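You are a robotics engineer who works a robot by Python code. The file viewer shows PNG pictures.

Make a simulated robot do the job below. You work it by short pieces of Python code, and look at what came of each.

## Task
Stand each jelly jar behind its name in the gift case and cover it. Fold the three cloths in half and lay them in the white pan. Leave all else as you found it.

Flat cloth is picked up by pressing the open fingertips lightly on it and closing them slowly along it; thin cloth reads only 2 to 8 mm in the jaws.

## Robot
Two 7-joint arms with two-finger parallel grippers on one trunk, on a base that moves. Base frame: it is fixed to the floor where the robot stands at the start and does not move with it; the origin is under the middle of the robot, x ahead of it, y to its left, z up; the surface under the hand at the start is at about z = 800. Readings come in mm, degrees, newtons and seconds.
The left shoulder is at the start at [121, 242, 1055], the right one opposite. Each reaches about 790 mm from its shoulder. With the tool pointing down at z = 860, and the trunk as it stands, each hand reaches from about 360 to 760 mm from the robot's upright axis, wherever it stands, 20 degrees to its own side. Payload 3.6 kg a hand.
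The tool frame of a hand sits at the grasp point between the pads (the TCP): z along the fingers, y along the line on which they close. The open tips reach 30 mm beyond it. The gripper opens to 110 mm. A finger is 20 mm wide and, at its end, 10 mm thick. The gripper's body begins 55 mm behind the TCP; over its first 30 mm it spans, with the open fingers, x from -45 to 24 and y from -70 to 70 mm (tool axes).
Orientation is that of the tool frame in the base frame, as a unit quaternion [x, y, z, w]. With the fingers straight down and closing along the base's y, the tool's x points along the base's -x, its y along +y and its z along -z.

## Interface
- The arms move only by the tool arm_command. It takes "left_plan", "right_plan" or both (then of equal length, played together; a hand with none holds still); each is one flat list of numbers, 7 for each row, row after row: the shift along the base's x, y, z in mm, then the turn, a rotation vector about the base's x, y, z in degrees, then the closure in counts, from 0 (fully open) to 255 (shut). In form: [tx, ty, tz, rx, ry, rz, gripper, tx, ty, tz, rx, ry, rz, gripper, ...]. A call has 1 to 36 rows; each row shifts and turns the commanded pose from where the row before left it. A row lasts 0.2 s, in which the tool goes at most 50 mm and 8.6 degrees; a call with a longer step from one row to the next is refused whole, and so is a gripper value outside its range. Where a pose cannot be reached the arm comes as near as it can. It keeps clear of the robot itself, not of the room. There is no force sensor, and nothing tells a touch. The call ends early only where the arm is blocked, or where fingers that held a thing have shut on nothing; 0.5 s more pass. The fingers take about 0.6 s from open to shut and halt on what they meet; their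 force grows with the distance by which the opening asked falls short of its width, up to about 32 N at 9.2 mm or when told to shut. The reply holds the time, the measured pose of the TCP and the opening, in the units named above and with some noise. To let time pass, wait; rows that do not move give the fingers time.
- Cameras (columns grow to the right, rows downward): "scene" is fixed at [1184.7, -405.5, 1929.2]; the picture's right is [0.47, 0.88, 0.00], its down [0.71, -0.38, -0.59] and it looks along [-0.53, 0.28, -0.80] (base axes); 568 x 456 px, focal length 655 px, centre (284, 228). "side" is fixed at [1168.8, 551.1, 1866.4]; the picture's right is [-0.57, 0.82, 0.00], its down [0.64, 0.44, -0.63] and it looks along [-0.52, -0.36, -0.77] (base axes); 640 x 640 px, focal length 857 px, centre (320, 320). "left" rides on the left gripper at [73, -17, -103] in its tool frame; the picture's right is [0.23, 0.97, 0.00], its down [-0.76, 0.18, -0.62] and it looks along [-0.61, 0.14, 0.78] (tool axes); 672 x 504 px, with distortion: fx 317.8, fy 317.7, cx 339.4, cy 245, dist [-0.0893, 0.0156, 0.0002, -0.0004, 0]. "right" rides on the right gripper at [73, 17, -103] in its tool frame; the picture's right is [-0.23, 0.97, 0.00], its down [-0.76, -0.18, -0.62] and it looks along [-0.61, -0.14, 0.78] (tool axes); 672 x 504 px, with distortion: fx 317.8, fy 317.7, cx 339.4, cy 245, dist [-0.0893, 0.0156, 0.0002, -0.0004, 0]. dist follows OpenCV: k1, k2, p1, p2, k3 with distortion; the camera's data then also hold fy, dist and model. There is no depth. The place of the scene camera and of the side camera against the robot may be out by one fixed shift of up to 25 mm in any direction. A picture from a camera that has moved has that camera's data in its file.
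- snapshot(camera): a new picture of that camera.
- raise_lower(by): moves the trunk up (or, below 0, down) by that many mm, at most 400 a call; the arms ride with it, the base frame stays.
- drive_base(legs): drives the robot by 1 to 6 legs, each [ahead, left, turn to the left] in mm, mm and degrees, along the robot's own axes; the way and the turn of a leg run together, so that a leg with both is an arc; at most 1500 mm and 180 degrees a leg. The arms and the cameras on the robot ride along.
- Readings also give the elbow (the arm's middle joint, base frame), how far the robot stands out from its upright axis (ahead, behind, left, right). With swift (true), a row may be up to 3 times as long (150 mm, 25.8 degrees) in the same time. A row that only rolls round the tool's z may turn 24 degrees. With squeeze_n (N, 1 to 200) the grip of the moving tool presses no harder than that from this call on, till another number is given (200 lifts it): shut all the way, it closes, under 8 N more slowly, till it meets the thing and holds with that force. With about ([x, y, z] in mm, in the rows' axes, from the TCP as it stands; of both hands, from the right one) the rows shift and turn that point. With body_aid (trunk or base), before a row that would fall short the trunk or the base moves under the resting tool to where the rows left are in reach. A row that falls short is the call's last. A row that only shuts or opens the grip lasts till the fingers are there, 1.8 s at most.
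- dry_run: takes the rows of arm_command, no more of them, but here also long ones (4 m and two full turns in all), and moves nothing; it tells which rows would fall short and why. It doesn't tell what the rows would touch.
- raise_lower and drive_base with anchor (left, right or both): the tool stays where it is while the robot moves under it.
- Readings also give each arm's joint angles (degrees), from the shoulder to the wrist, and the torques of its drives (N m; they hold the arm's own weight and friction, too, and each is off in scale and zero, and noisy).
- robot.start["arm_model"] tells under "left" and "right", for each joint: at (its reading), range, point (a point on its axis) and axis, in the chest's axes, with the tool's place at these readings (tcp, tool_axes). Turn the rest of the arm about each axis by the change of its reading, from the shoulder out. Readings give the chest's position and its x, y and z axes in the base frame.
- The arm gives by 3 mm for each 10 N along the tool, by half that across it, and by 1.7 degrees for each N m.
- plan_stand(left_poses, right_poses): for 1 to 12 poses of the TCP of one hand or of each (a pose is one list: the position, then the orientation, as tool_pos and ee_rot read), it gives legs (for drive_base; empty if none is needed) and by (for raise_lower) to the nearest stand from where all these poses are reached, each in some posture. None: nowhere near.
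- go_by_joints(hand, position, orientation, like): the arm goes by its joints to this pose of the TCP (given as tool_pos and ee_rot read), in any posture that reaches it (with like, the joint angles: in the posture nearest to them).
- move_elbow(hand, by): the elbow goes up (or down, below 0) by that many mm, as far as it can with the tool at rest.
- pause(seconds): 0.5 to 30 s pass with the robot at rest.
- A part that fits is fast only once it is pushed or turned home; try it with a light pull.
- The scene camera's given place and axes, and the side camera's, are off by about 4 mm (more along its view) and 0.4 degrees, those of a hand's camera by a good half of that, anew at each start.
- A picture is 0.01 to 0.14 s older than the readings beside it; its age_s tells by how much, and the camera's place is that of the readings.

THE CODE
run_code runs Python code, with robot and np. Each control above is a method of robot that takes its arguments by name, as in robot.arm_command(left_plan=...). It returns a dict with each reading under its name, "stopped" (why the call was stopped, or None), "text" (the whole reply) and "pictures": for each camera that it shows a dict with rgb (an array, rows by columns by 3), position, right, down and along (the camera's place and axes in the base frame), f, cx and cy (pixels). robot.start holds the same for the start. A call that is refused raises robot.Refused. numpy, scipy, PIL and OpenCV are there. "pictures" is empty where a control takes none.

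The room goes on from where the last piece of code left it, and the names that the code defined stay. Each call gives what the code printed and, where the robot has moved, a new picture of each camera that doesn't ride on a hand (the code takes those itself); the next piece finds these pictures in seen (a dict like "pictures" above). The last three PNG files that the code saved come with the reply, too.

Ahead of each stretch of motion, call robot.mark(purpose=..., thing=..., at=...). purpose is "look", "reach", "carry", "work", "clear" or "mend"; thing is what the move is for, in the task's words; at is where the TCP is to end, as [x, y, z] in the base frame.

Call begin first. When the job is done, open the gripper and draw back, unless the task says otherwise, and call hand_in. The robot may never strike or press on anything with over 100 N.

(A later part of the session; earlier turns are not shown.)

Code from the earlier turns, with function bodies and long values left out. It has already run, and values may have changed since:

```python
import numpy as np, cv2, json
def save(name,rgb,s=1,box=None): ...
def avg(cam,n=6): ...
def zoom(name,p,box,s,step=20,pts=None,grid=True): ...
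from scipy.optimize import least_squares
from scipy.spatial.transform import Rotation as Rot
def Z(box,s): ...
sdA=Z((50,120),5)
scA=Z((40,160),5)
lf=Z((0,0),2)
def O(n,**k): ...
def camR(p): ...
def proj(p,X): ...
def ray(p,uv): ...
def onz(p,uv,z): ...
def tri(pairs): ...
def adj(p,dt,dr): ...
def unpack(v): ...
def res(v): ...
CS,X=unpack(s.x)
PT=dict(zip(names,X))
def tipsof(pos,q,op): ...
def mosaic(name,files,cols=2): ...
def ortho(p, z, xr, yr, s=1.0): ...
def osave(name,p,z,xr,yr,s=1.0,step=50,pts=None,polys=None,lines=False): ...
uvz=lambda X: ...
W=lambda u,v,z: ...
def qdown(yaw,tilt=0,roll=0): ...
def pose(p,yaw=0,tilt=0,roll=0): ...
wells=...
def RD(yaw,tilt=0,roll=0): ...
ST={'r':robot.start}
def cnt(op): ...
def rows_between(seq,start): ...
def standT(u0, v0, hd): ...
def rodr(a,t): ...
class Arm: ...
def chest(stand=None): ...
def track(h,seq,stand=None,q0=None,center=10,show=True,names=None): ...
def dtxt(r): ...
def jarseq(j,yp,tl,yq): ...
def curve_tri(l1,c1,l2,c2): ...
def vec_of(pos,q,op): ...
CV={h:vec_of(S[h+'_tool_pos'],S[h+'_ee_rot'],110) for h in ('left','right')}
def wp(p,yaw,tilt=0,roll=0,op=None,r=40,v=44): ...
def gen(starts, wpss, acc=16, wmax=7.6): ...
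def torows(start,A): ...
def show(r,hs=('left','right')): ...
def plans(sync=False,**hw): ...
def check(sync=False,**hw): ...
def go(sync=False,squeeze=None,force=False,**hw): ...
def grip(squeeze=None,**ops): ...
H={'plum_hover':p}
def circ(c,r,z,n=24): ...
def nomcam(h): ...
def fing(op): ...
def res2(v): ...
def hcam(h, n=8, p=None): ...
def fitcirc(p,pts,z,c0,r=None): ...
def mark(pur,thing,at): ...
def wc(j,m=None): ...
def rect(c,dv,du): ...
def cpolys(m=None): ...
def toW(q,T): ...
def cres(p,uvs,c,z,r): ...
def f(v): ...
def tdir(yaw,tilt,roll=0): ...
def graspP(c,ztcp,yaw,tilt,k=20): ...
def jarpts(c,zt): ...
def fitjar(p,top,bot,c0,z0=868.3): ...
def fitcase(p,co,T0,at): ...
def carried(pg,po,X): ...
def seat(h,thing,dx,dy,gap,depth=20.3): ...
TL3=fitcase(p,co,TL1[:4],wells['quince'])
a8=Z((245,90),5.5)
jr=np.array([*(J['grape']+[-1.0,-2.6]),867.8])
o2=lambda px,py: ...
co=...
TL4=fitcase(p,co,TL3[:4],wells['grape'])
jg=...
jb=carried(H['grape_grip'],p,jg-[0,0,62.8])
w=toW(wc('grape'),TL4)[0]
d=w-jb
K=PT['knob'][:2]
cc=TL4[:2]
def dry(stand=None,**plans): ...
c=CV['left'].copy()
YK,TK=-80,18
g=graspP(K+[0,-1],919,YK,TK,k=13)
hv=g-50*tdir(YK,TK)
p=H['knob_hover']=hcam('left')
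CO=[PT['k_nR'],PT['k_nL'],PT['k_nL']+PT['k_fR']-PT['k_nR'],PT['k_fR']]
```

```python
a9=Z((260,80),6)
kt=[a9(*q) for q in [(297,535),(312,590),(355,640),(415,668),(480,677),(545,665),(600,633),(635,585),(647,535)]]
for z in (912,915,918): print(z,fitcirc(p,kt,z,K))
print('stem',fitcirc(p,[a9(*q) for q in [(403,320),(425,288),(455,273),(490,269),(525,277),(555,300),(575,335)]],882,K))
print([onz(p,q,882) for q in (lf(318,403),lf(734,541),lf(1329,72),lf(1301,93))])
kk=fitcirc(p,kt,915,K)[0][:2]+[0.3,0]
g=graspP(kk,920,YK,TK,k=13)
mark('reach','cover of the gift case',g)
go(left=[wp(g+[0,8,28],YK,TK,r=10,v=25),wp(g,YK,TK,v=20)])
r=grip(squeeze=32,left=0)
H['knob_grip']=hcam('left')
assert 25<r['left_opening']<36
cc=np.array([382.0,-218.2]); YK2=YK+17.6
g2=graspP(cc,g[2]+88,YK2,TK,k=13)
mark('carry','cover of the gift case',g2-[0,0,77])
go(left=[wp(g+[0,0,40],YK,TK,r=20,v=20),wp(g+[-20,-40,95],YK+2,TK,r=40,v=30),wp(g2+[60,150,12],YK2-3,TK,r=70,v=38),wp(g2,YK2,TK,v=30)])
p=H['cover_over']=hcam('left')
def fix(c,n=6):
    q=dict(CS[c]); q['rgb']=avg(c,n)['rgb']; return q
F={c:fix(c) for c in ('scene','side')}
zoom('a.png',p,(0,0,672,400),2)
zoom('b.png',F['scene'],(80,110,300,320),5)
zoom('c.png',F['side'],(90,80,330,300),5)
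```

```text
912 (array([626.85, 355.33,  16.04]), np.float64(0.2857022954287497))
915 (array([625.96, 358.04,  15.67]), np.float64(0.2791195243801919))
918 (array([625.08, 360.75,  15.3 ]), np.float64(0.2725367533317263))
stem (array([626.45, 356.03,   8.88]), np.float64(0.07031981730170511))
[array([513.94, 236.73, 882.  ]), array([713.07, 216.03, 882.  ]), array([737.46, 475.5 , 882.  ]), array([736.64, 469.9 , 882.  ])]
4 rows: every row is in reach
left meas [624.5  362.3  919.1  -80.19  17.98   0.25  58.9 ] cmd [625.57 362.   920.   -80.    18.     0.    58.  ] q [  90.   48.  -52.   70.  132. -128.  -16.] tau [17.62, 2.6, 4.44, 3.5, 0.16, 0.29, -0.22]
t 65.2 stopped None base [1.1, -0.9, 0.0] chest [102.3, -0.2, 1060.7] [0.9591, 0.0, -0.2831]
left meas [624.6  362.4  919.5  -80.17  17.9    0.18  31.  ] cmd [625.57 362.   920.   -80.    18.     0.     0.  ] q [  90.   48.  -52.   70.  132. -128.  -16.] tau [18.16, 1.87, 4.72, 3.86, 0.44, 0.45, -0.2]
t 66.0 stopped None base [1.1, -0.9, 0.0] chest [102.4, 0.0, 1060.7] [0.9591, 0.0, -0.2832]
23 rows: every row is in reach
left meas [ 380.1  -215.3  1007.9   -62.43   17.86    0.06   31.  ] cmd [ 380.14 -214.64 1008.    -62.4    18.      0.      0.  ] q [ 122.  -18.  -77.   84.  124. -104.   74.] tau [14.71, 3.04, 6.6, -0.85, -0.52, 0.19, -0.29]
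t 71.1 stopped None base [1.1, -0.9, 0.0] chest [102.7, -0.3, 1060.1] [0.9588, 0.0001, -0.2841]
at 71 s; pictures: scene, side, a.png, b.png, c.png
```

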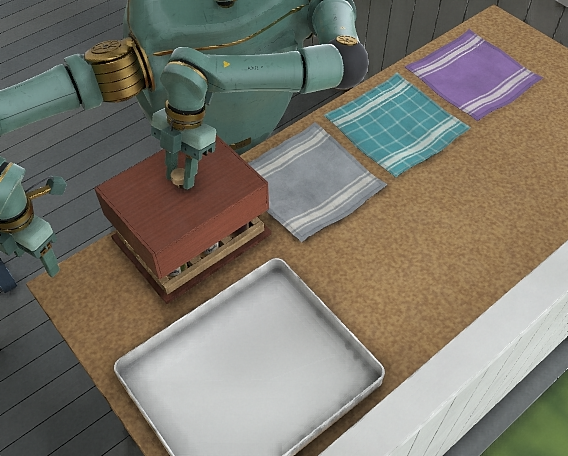

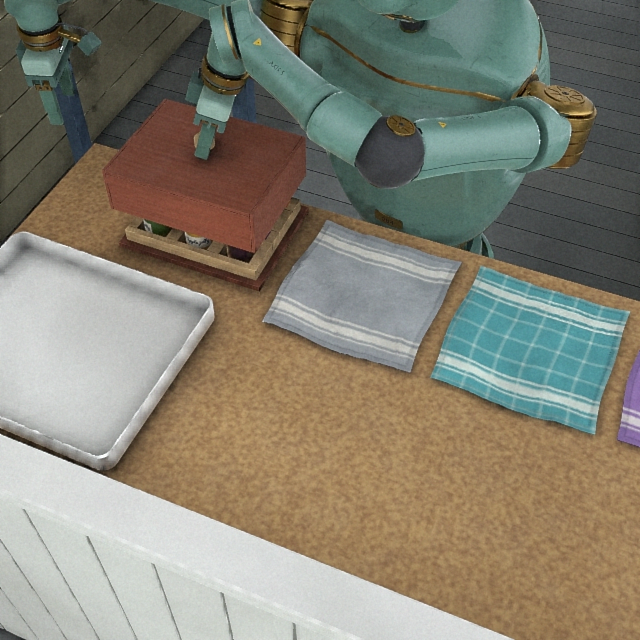

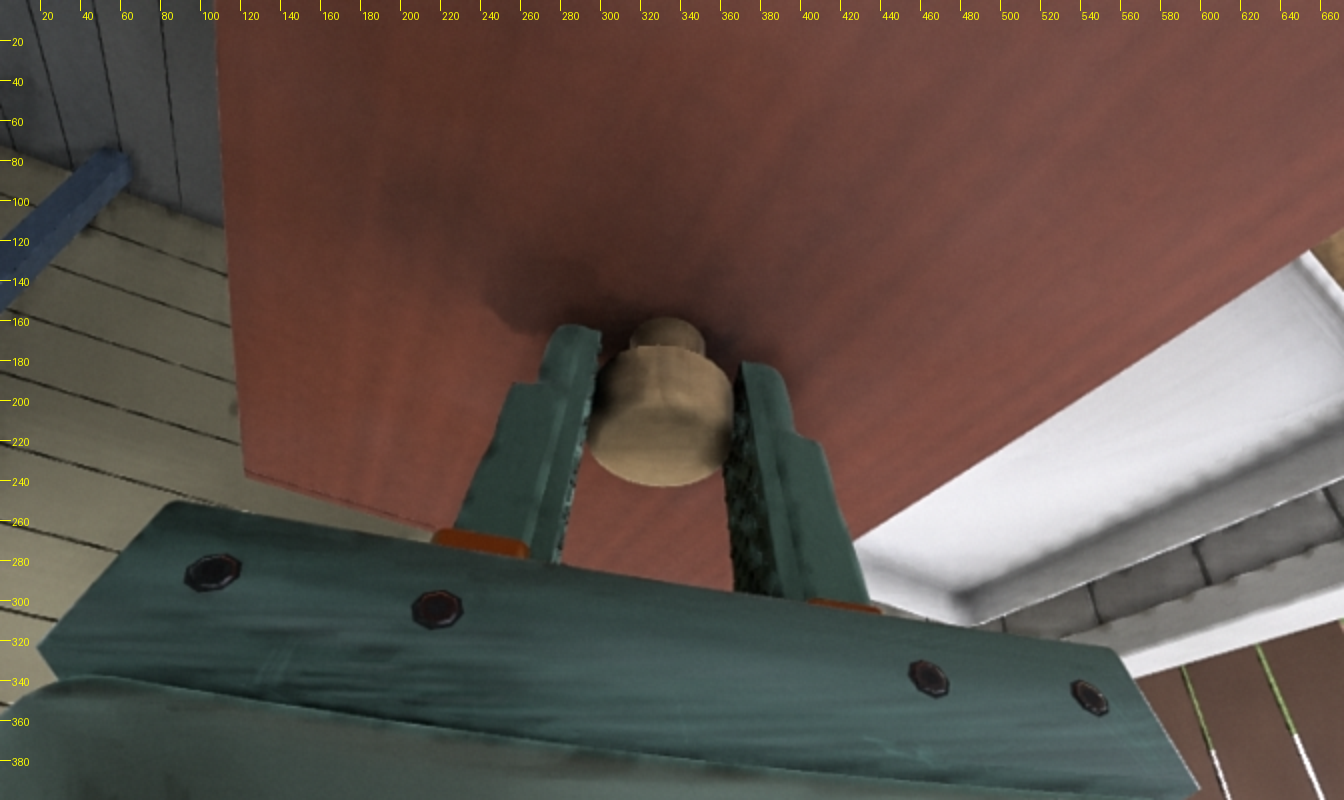

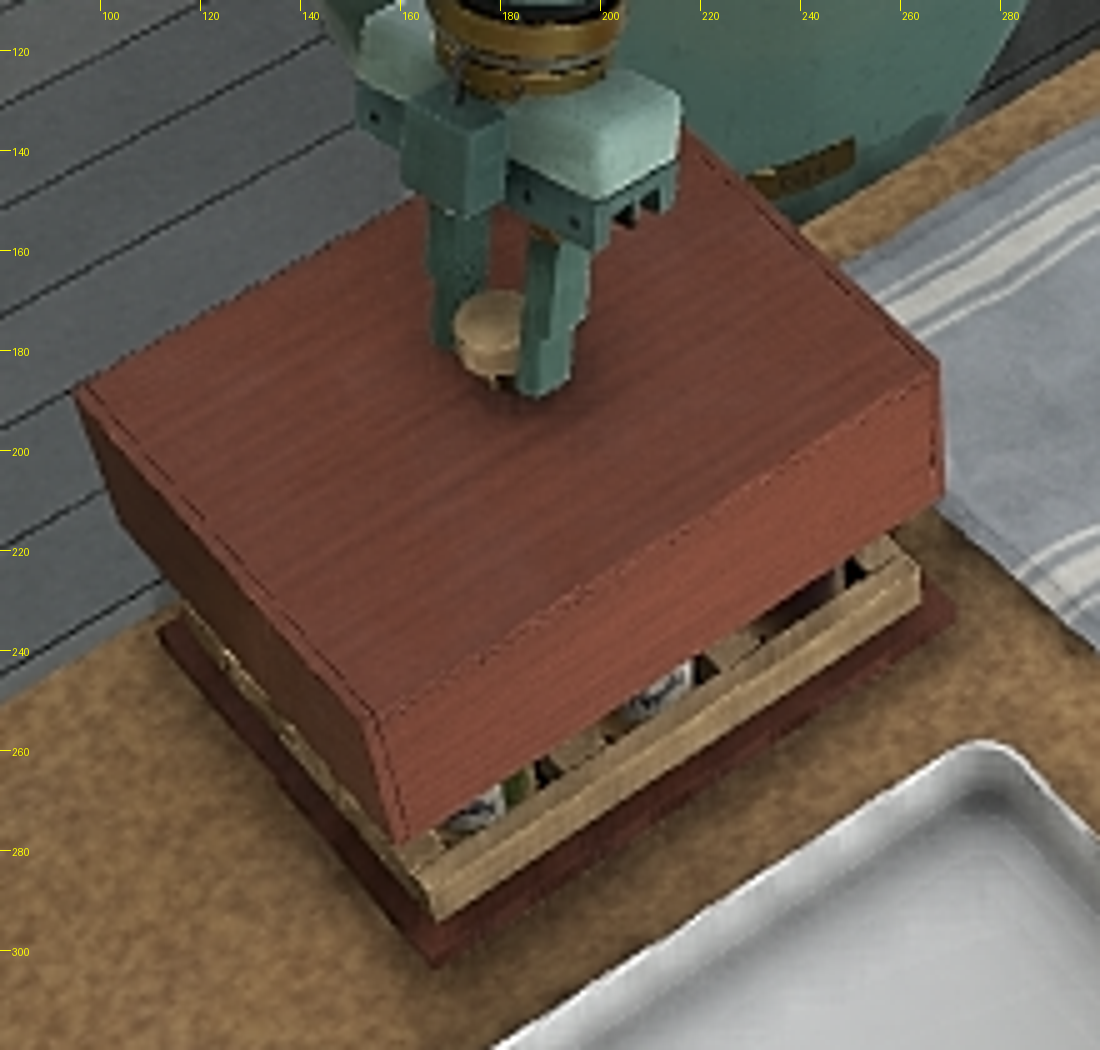

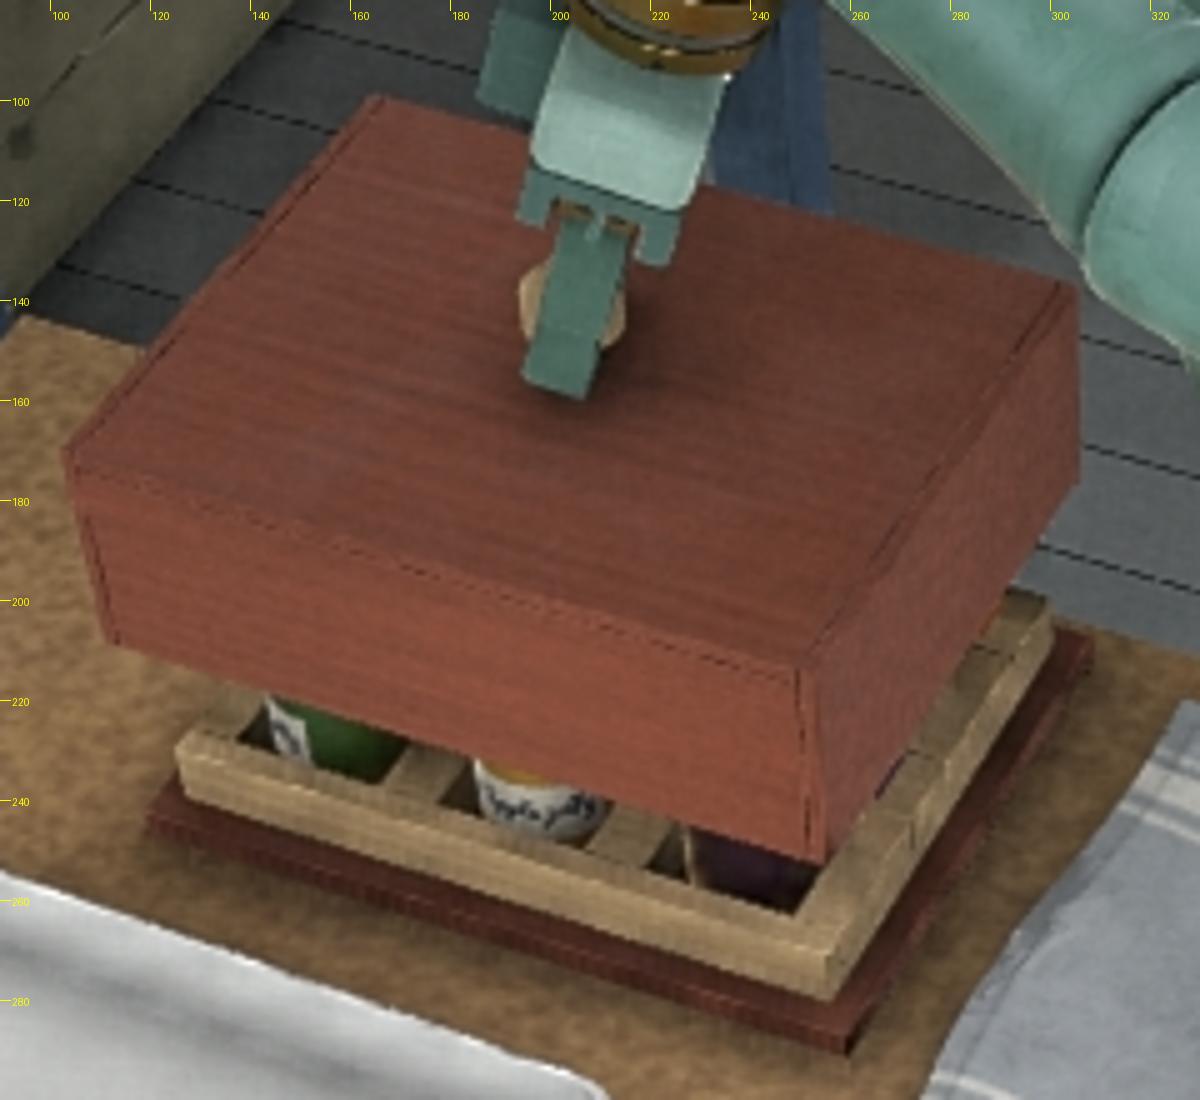

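```python
b1=Z((80,110),5); b2=Z((90,80),5)
def boxpts(v,D=199.6,Wd=259.,Hh=77.):
    R=Rot.from_euler('z',v[3],degrees=True)*Rot.from_rotvec(np.radians([v[4],v[5],0])); o={}
    for n,sv in (('n',-1),('f',1)):
        for m,su in (('R',-1),('L',1)):
            o['b'+n+m]=v[:3]+R.apply([sv*D/2,su*Wd/2,0]); o['t'+n+m]=v[:3]+R.apply([sv*D/2,su*Wd/2,Hh])
    return o
ob=[('scene',n,b1(*q)) for n,q in [('tnR',(73,393)),('tfR',(371,725)),('tfL',(939,364)),('bnR',(120,523)),('bfR',(395,846)),('bfL',(945,492))]]+[('side',n,b2(*q)) for n,q in [('tnR',(372,94)),('tnL',(1077,287)),('tfL',(811,668)),('tfR',(63,456)),('bfR',(105,641)),('bfL',(826,863)),('bnL',(1080,483))]]
def f(v):
    o=boxpts(v,*v[6:]); return np.concatenate([proj(CS[c],o[n])[0]-uv for c,n,uv in ob])
s5=least_squares(f,[386,-216,893,11.8,0,0,199.6,259,77]); print(s5.x,s5.fun.std())
# the case, same cameras and pictures
ob2=[('scene','tfR',b1(424,890)),('scene','tfL',b1(919,566)),('side','tfR',b2(176,746)),('side','tfL',b2(831,953)),('side','tnL',b2(1051,599)),('scene','tnR',scA(385,346)),('scene','tnL',scA(862,62)),('side','tnR',sdA(639,219))]
def f(v):
    o=boxpts(np.r_[v[:4],0,0],v[4],v[5],0); return np.concatenate([proj(CS[c],o[n])[0]-uv for c,n,uv in ob2])
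s6=least_squares(f,[386,-216,838,11.8,180,241]); print(s6.x,s6.fun.std())
ob3=[('scene','tfR',b1(435,955)),('scene','tfL',b1(955,606)),('scene','tnR',b1(157,632)),('side','tfR',b2(146,818)),('side','tfL',b2(847,1036)),('side','tnL',b2(1093,642))]
ob2=ob3; s7=least_squares(f,[386,-216,816,11.8,200,260]); print('plate',s7.x,s7.fun.std())
```

```text
[ 387.03 -218.78  889.08   11.98   -0.     -0.82  198.7   258.24   79.97] 0.6264743907614574
[ 385.66 -216.92  837.26   11.66  179.97  241.85] 0.305333334347903
plate [ 385.77 -217.11  811.29   12.06  202.65  261.69] 0.41338446902758996
at 71 s; pictures: none, as the robot has not moved
```

```python
c=CV['left'].copy()
Rn=Rot.from_rotvec(np.radians([0,0.5,-0.15]))*RD(*c[3:6]); e=vec_of([0,0,0],Rn.as_quat(),0)[3:6]; print(e)
t=c[:2]+[-0.5,1.8]
mark('carry','cover of the gift case',[*t,931.5])
r=go(left=[wp([*t,975],*e,r=5,v=20),wp([*t,958],*e,r=5,v=14),wp([*t,931.5],*e,v=8)])
F={c:fix(c) for c in ('scene','side')}
zoom('b.png',F['scene'],(80,140,300,320),5)
zoom('c.png',F['side'],(90,110,330,300),5)
```

```text
[-62.41  17.77  -0.47]
8 rows: every row is in reach
left meas [ 379.1  -212.7   932.6   -62.26   18.     -0.43   31.  ] cmd [ 379.64 -212.84  931.5   -62.41   17.77   -0.47    0.  ] q [112. -17. -83.  90. 113. -98.  75.] tau [13.67, 0.85, 5.56, 0.29, -0.44, -0.05, -0.32]
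t 72.9 stopped None base [1.1, -0.9, 0.0] chest [102.6, -0.4, 1060.1] [0.9588, 0.0001, -0.284]
at 73 s; pictures: scene, side, b.png, c.png
```

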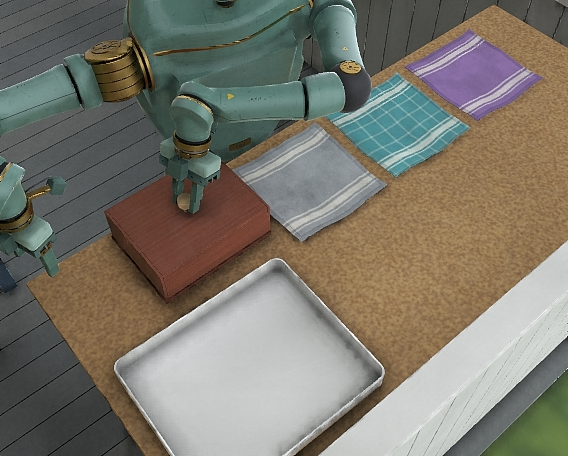

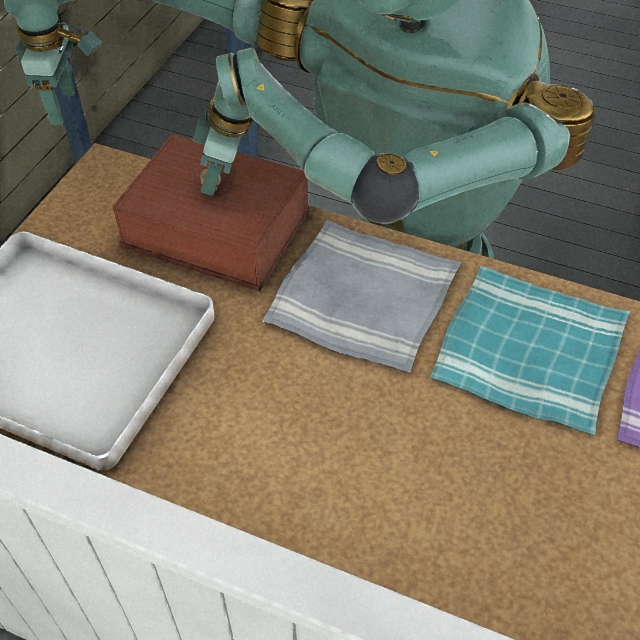

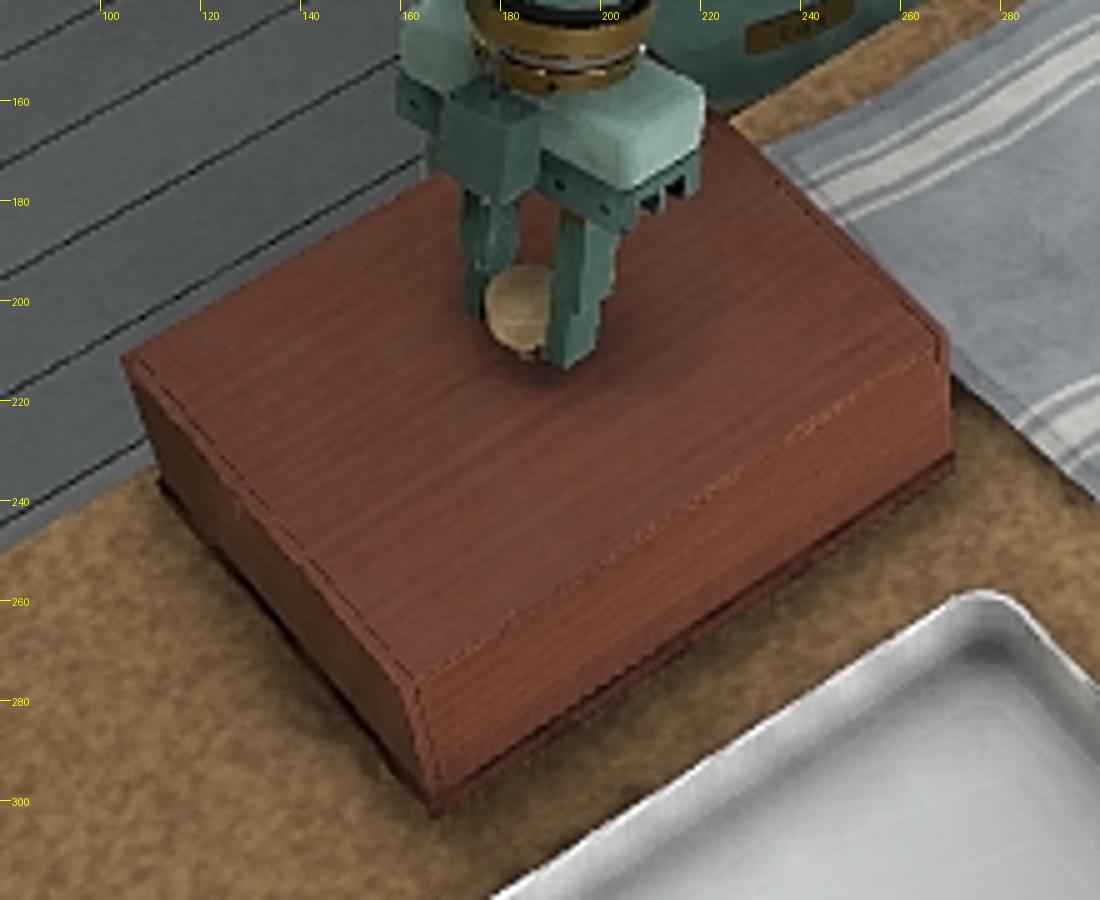

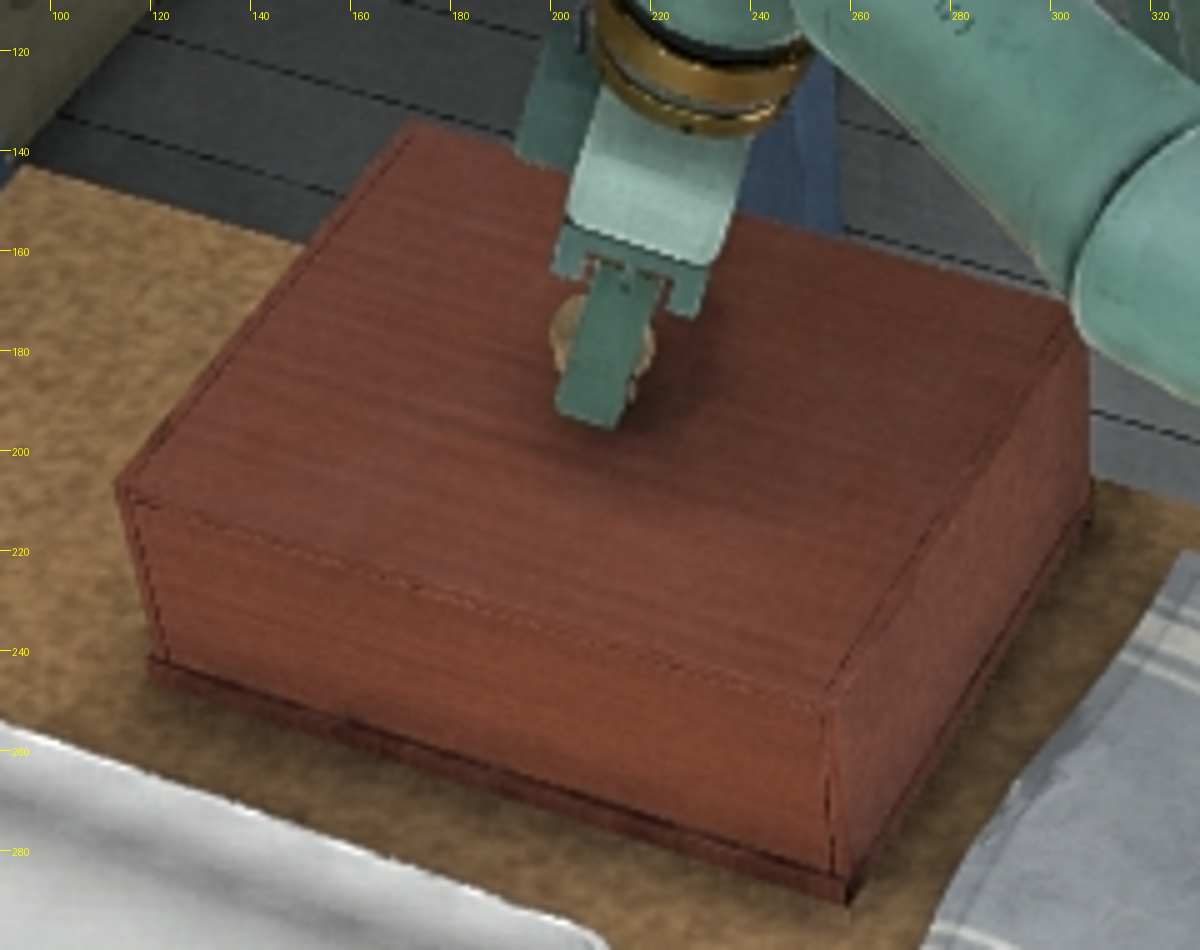

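```python
for nm,uv in [('plum_hover',lf(190,378)),('plum_over',lf(222,455)),('plum_over',lf(170,142)),('plum_in',lf(160,142)),('currant_in',lf(155,210)),('cover_over',lf(115,160))]:
    print(nm,uvz(onz(H[nm],uv,0)))
def bright(p,g=0.6): 
    q=dict(p); q['rgb']=(255*(p['rgb']/255.)**g).astype(np.uint8); return q
zoom('t1.png',bright(F['scene']),(0,230,200,456),3.5)
zoom('t2.png',bright(hcam('right')),(0,0,672,400),1.05)
mosaic('a.png',['t1.png','t2.png'])
def osaveT(name,p,z,ur,vr,s=1.0,step=50,pts=None,polys=None):
    # rectified in table axes: up = +v, left = +u
    Rz=Rot.from_euler('z',-11.8,degrees=True).as_matrix(); q=dict(p); q['position']=Rz@p['position']
    for k in ('right','down','along'): q[k]=Rz@p[k]
    osave(name,q,z,vr,ur,s,step,pts=[(b,a) for a,b in pts] if pts is not None else None,polys=[[(b,a) for a,b in pl] for pl in polys] if polys else None)
osaveT('b.png',F['scene'],807.6,(-160,720),(200,540),1.6,step=20)
osaveT('c.png',F['side'],807.6,(-160,720),(200,540),1.6,step=20)
for n in PT:
    if n.startswith('t_'): print(n,uvz(PT[n]))
```

```text
plum_hover [-1226.8   -416.18     0.  ]
plum_over [-1229.55  -428.58     0.  ]
plum_over [-628.47 -419.21    0.  ]
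plum_in [-628.74 -410.47    0.  ]
currant_in [-1254.2   -465.56     0.  ]
cover_over [-1246.8   -465.11     0.  ]
t_g_nR [-120.75  243.52  807.66]
t_g_fL [120.11 496.4  807.81]
t_g_fR [-127.37  493.74  807.53]
t_t_nR [157.67 244.4  807.6 ]
t_t_nL [404.59 247.77 807.59]
t_t_fL [398.03 497.72 807.56]
t_t_fR [150.69 493.92 807.49]
t_p_fR [429.   493.49 807.29]
at 73 s; pictures: a.png, b.png, c.png
```

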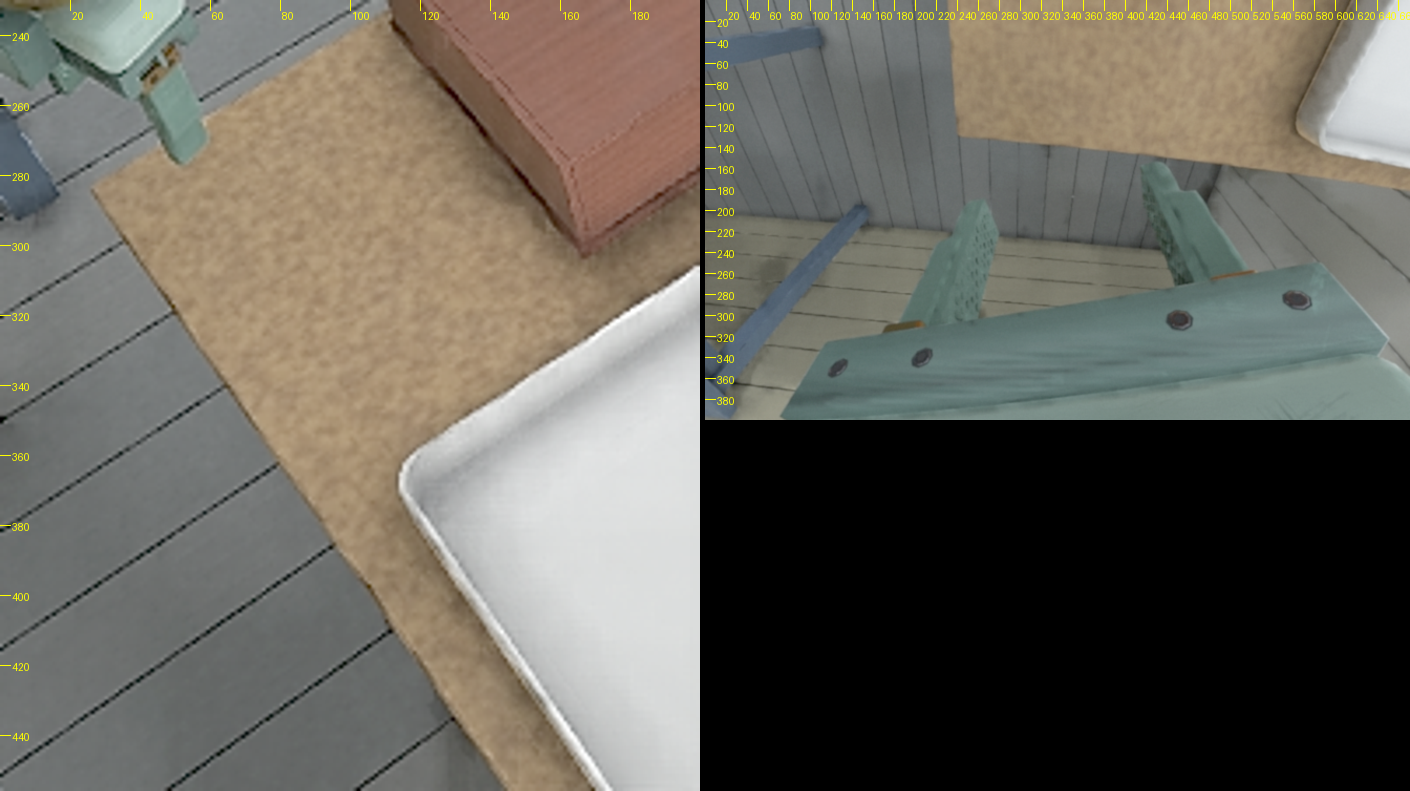

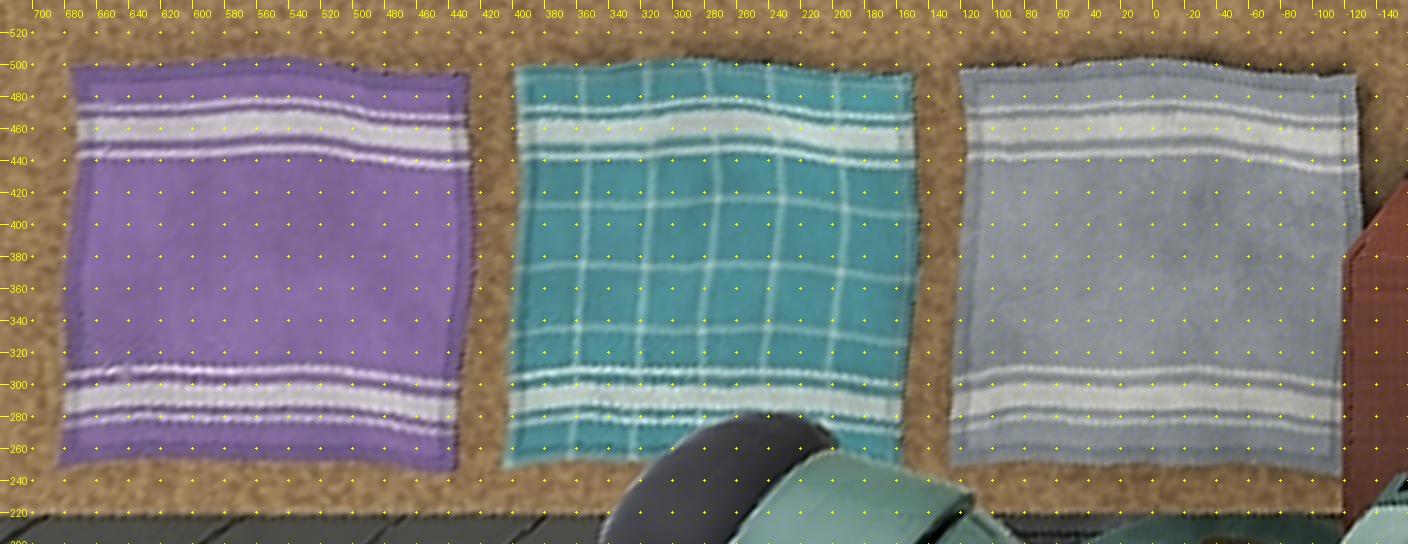

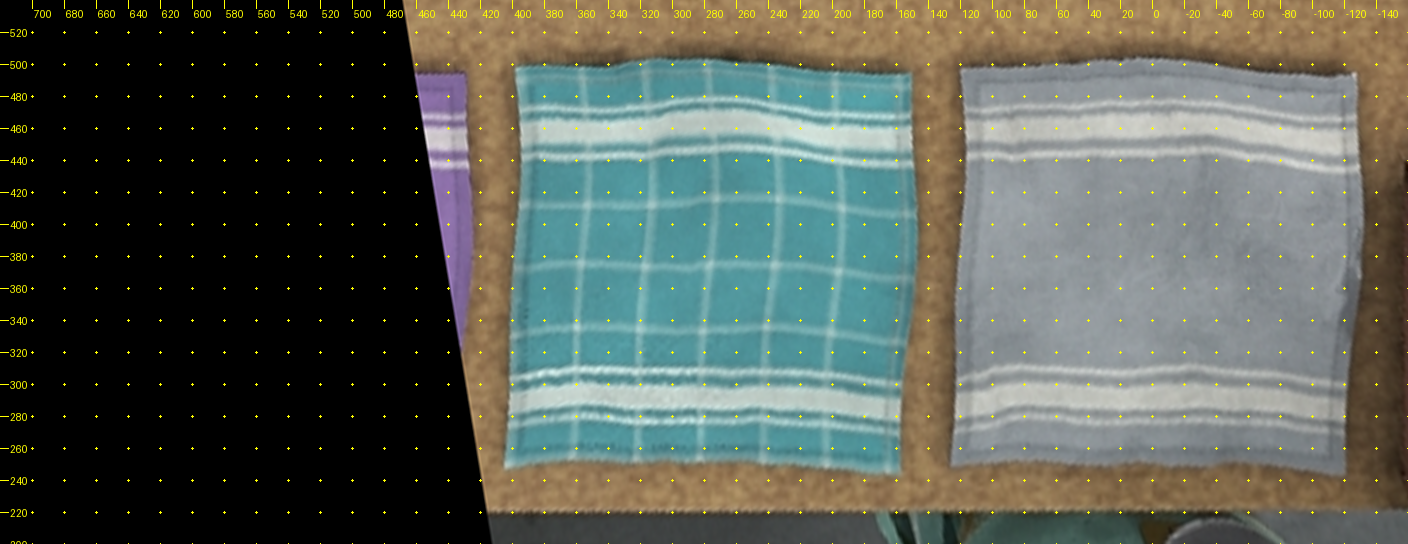

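```python
YC=-78.2
def tipP(u,v,zt,roll=0,yaw=YC): return W(u,v,zt)-30*tdir(yaw,0,roll)
def pair(uc,v,zt,roll=0,half=95): return (tipP(uc+half,v,zt,roll),RD(YC,0,roll)),(tipP(uc-half,v,zt,roll),RD(YC,0,roll))
def drypair(stand,ps,trk=True):
    T=standT(*stand); L=[p[0] for p in ps]; R_=[p[1] for p in ps]
    if trk:
        for h,sq_ in (('left',L),('right',R_)): track(h,[T(*x) for x in sq_])
    print(dry(stand,left=L,right=R_)['text'])
print('grey'); drypair((0,0,11.8),[pair(-4,372,960),pair(-4,372,805),pair(-4,372,975),pair(-4,560,975,15)])
print('purple'); drypair((430,0,11.8),[pair(553,372,960),pair(553,372,805),pair(553,372,975),pair(470,560,975,15)],False)
for u0 in (-270,-330):
    print('pan',u0); drypair((u0,0,11.8),[pair(u0,560,975,15),pair(-375,720,940,30),pair(-375,552,820,22),pair(-375,800,925,45),pair(-375,703,825,35)])
```

```text
grey
0 [373.  90. 990.] q [ 131.   32.  -88.  127.  150. -108.   40.] err 0/0 elbow [ 376.  379. 1174.]
1 [373.  90. 835.] q [ 110.   30. -100.  133.  117.  -98.   42.] err 0/0 elbow [ 404.  375. 1067.]
2 [ 373.   90. 1005.] q [ 136.   32.  -90.  126.  153. -106.   37.] err 0/0 elbow [ 366.  379. 1193.]
3 [ 553.   90. 1004.] q [ 126.   27.  -90.   99.  130. -111.   19.] err 0/0 elbow [ 396.  356. 1151.]
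0 [ 373. -100.  990.] q [ 129.   33.  -86.  128. -101.  111.  -30.] err 0/0 elbow [ 376. -389. 1162.]
1 [ 373. -100.  835.] q [ 114.   32. -104.  134. -120.   93.  -17.] err 0/0 elbow [ 400. -382. 1086.]
2 [ 373. -100. 1005.] q [133.  33. -88. 127. -97. 110. -31.] err 0/0 elbow [ 367. -389. 1181.]
3 [ 553. -100. 1004.] q [ 132.   28.  -98.  100. -113.  103.  -51.] err 0/0 elbow [ 383. -363. 1176.]
every row is in reach
purple
every row is in reach
pan -270
0 [ 553.   94. 1004.] q [ 124.   28.  -88.  100.  130. -114.   20.] err 0/0 elbow [ 398.  360. 1142.]
1 [706. -11. 966.] q [112.  -0. -83.  57.  95. -99.  -3.] err 0/0 elbow [ 431.  212. 1086.]
2 [542. -11. 848.] q [ 104.   12.  -93.  100.   98. -104.   32.] err 0/0 elbow [ 432.  275. 1042.]
3 [780. -11. 946.] q [106.  -6. -81.  41.  70. -77. -15.] err 0/0 elbow [ 428.  179. 1057.]
4 [687. -11. 850.] q [ 96.   5. -84.  70.  74. -92.   6.] err 0/0 elbow [ 430.  238. 1002.]
0 [ 553.  -96. 1004.] q [ 130.   27.  -96.  100. -116.  105.  -51.] err 0/0 elbow [ 388. -360. 1169.]
1 [ 706. -201.  966.] q [ 123.   33. -103.   80. -121.   81.  -63.] err 0/0 elbow [ 389. -387. 1128.]
2 [ 542. -201.  848.] q [ 118.   48. -109.  119. -135.   83.  -37.] err 0/0 elbow [ 348. -455. 1090.]
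3 [ 780. -201.  946.] q [ 118.   28. -107.   69. -128.   60.  -52.] err 0/0 elbow [ 406. -362. 1106.]
4 [ 687. -201.  850.] q [ 115.   36. -112.   91. -135.   65.  -40.] err 0/0 elbow [ 388. -404. 1084.]
every row is in reach
pan -330
0 [ 553.   94. 1004.] q [ 124.   28.  -88.  100.  130. -114.   20.] err 0/0 elbow [ 398.  360. 1142.]
1 [706.  49. 966.] q [ 111.   11.  -82.   67.   96. -100.   -3.] err 0/0 elbow [ 432.  271. 1083.]
2 [542.  49. 848.] q [ 104.   22.  -93.  108.   97. -104.   30.] err 0/0 elbow [ 420.  334. 1040.]
3 [780.  49. 946.] q [104.   6. -80.  55.  71. -80. -14.] err 0/0 elbow [ 434.  245. 1049.]
4 [687.  49. 850.] q [ 95.  15. -82.  80.  74. -93.   4.] err 0/0 elbow [425. 294. 997.]
0 [ 553.  -96. 1004.] q [ 130.   27.  -96.  100. -116.  105.  -51.] err 0/0 elbow [ 388. -360. 1169.]
1 [ 706. -141.  966.] q [ 123.   24. -104.   77. -121.   82.  -58.] err 0/0 elbow [ 406. -345. 1135.]
2 [ 542. -141.  848.] q [ 120.   36. -111.  117. -133.   83.  -29.] err 0/0 elbow [ 384. -405. 1105.]
3 [ 780. -141.  946.] q [ 119.   19. -109.   66. -127.   62.  -47.] err 0/0 elbow [ 419. -319. 1113.]
4 [ 687. -141.  850.] q [ 116.   27. -114.   89. -134.   67.  -34.] err 0/0 elbow [ 409. -359. 1093.]
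every row is in reach
at 73 s; pictures: scene, side
```

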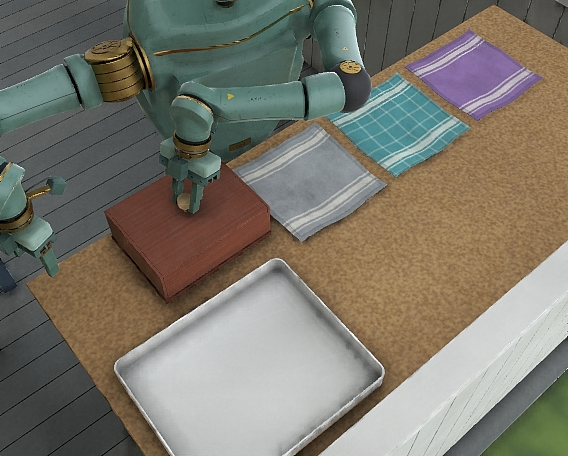

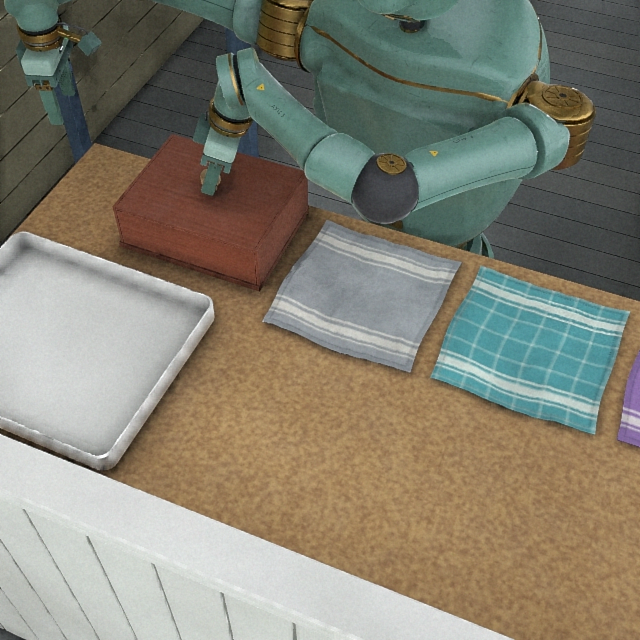

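```python
def resync(r):
    ST['r']=r
    for h in CV:
        op=CV[h][6]; CV[h]=vec_of(r[h+'_tool_pos'],r[h+'_ee_rot'],op)
def base_uv(r=None):
    x,y,h=(r or ST['r'])['robot x, y, heading']; q=uvz(np.array([x,y,0])); return q[0],q[1],h
c=CV['left'].copy()
mark('clear','cover of the gift case',c[:3]-50*tdir(*c[3:6]))
grip(left=56)
mark('reach','grey cloth',W(91,374,835))
go(left=[wp(c[:3]-55*tdir(*c[3:6]),*c[3:6],r=30),wp([374,88,965],-90,0,0)],
   right=[wp([405,-380,990],-75,r=40,v=36),wp([371,-102,965],-90,op=56,v=36)])
r=robot.drive_base(legs=[[0,0,11.8]]); print(r['stopped']); resync(r); show(r); print(base_uv(), r['stands out'])
F={c:fix(c) for c in ('scene','side')}
H['g_hi_L']=hcam('left'); H['g_hi_R']=hcam('right')
zoom('a.png',H['g_hi_L'],(0,0,672,400),1.6); zoom('b.png',H['g_hi_R'],(0,0,672,400),1.6)
```

```text
left meas [ 379.4  -212.8   931.4   -62.26   18.     -0.43   56.1 ] cmd [ 379.64 -212.84  931.5   -62.41   17.77   -0.47   56.  ] q [112. -17. -84.  90. 113. -98.  75.] tau [14.39, 0.51, 5.66, 0.29, -0.22, 0.07, -0.29]
t 73.5 stopped None base [1.1, -0.9, 0.0] chest [102.5, -0.3, 1060.1] [0.9588, 0.0001, -0.2839]
14 rows: every row is in reach
left meas [374.    88.   965.2  -90.16  -0.16  -0.    56.1 ] cmd [374.  88. 965. -90.   0.   0.  56.] q [ 117.   30.  -79.  129.  148. -120.   52.] tau [13.69, 0.06, 4.48, -0.56, -0.15, 0.02, -0.25]
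right meas [ 369.3  -101.5   965.4   -90.     -0.16    0.     57.8 ] cmd [ 371. -102.  965.  -90.    0.    0.   56.] q [ 111.   32.  -72.  131. -119.  128.  -33.] tau [11.21, 0.19, 5.29, -2.03, -0.03, -0.15, 0.14]
t 76.8 stopped None base [1.1, -0.9, 0.0] chest [102.7, -0.0, 1059.8] [0.9588, -0.0001, -0.2842]
None
left meas [348.   163.1  965.3  -78.23  -0.16   0.02  56.1 ] cmd [348.   163.1  965.3  -78.23  -0.16   0.02  56.  ] q [ 117.   30.  -79.  129.  148. -120.   52.] tau [14.66, -0.6, 4.28, -1.04, 0.0, -0.03, -0.24]
right meas [382.9  -23.1  965.3  -77.98  -0.09  -0.07  57.8 ] cmd [382.9  -23.1  965.3  -77.98  -0.09  -0.07  56.  ] q [ 111.   32.  -72.  131. -119.  128.  -34.] tau [11.23, 0.4, 5.57, -1.76, -0.11, -0.17, 0.16]
t 78.0 stopped None base [-1.1, -0.7, 12.2] chest [100.7, 20.8, 1059.9] [0.9379, 0.1989, -0.2843]
(np.float64(-0.4602615151072101), np.float64(-1.2199013639271068), 12.2) [470.0, 290.0, 440.0, 450.0]
at 78 s; pictures: scene, side, a.png, b.png
```

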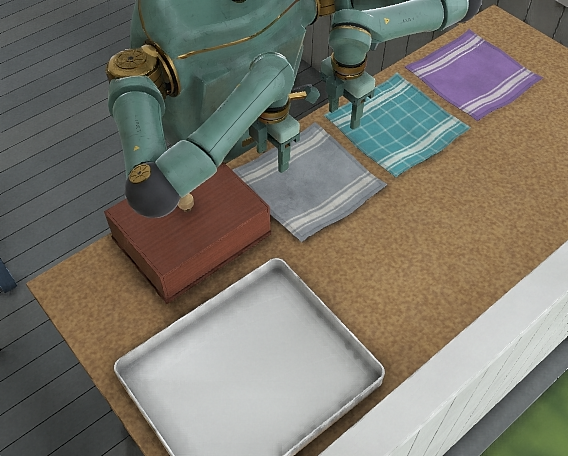

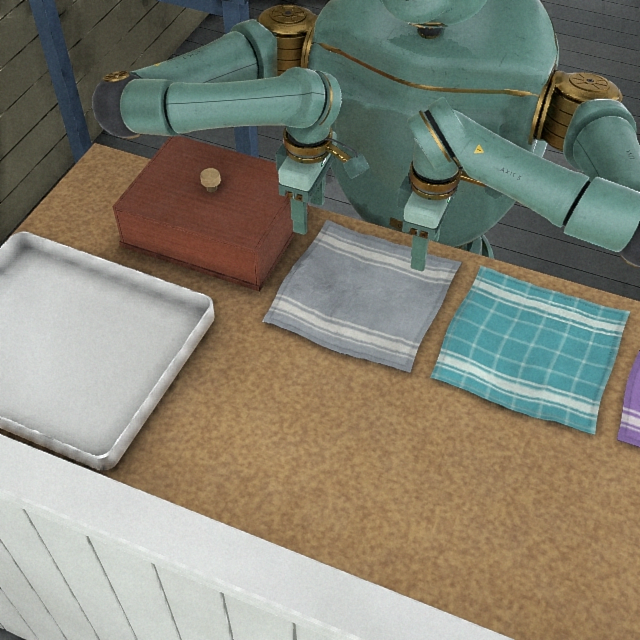

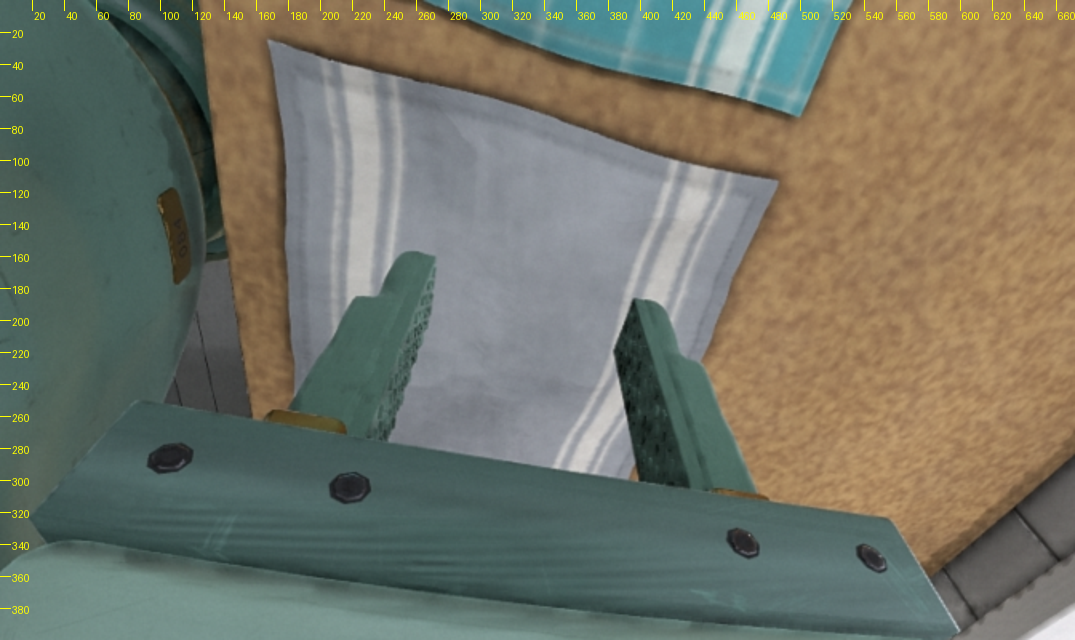

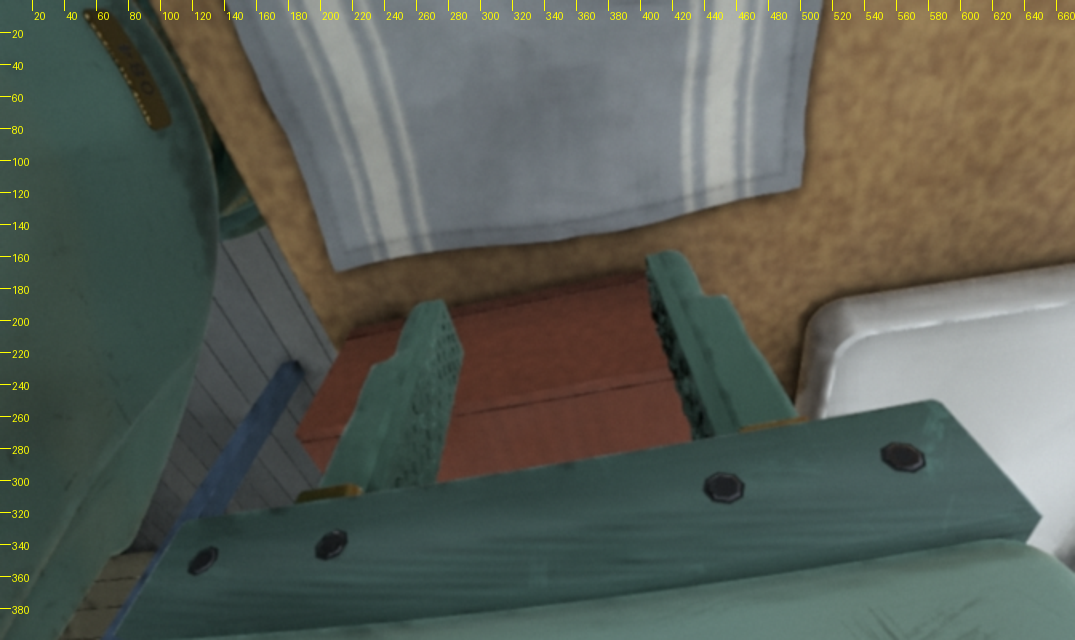

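```python
def corner(p,uv,win=3):
    g=cv2.cvtColor(p['rgb'],cv2.COLOR_RGB2LAB)[...,2]; c=np.array([[uv]],np.float32)-0.5
    return cv2.cornerSubPix(g,c,(win,win),(-1,-1),(3,40,0.01))[0,0]+0.5
z16=Z((0,0),1.6)
nL=onz(F['side'],(462.2,262.8),807.6); print('nL',uvz(nL))
for z in (802,805,808,811):
    a,b=[uvz(onz(H['g_hi_L'],z16(*q),z)) for q in [(268,40),(779,180)]]; c_,d_=[uvz(onz(H['g_hi_R'],z16(*q),z)) for q in [(336,271),(801,187)]]
    print(z,'L',a,b,np.linalg.norm(a-b).round(1),'R',c_,d_,np.linalg.norm(c_-d_).round(1))
osaveT('t1.png',H['g_hi_L'],807.6,(-160,200),(200,540),2,step=20)
osaveT('t2.png',H['g_hi_R'],807.6,(-160,200),(200,540),2,step=20)
osaveT('t3.png',F['side'],807.6,(-160,200),(200,540),2,step=20)
osaveT('t4.png',F['scene'],807.6,(-160,200),(200,540),2,step=20)
mosaic('a.png',['t1.png','t2.png','t3.png','t4.png'])
zoom('b.png',F['side'],(90,110,330,300),4)
```

```text
nL [126.8  249.51 807.6 ]
802 L [125.45 241.56 802.  ] [119.34 496.47 802.  ] 255.0 R [-121.55  242.31  802.  ] [-131.29  499.28  802.  ] 257.2
805 L [125.86 242.88 805.  ] [119.82 494.94 805.  ] 252.1 R [-120.49  243.92  805.  ] [-130.13  497.99  805.  ] 254.3
808 L [126.27 244.21 808.  ] [120.3  493.41 808.  ] 249.3 R [-119.44  245.53  808.  ] [-128.96  496.7   808.  ] 251.4
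811 L [126.68 245.53 811.  ] [120.77 491.87 811.  ] 246.4 R [-118.39  247.14  811.  ] [-127.8   495.41  811.  ] 248.5
at 78 s; pictures: a.png, b.png
```

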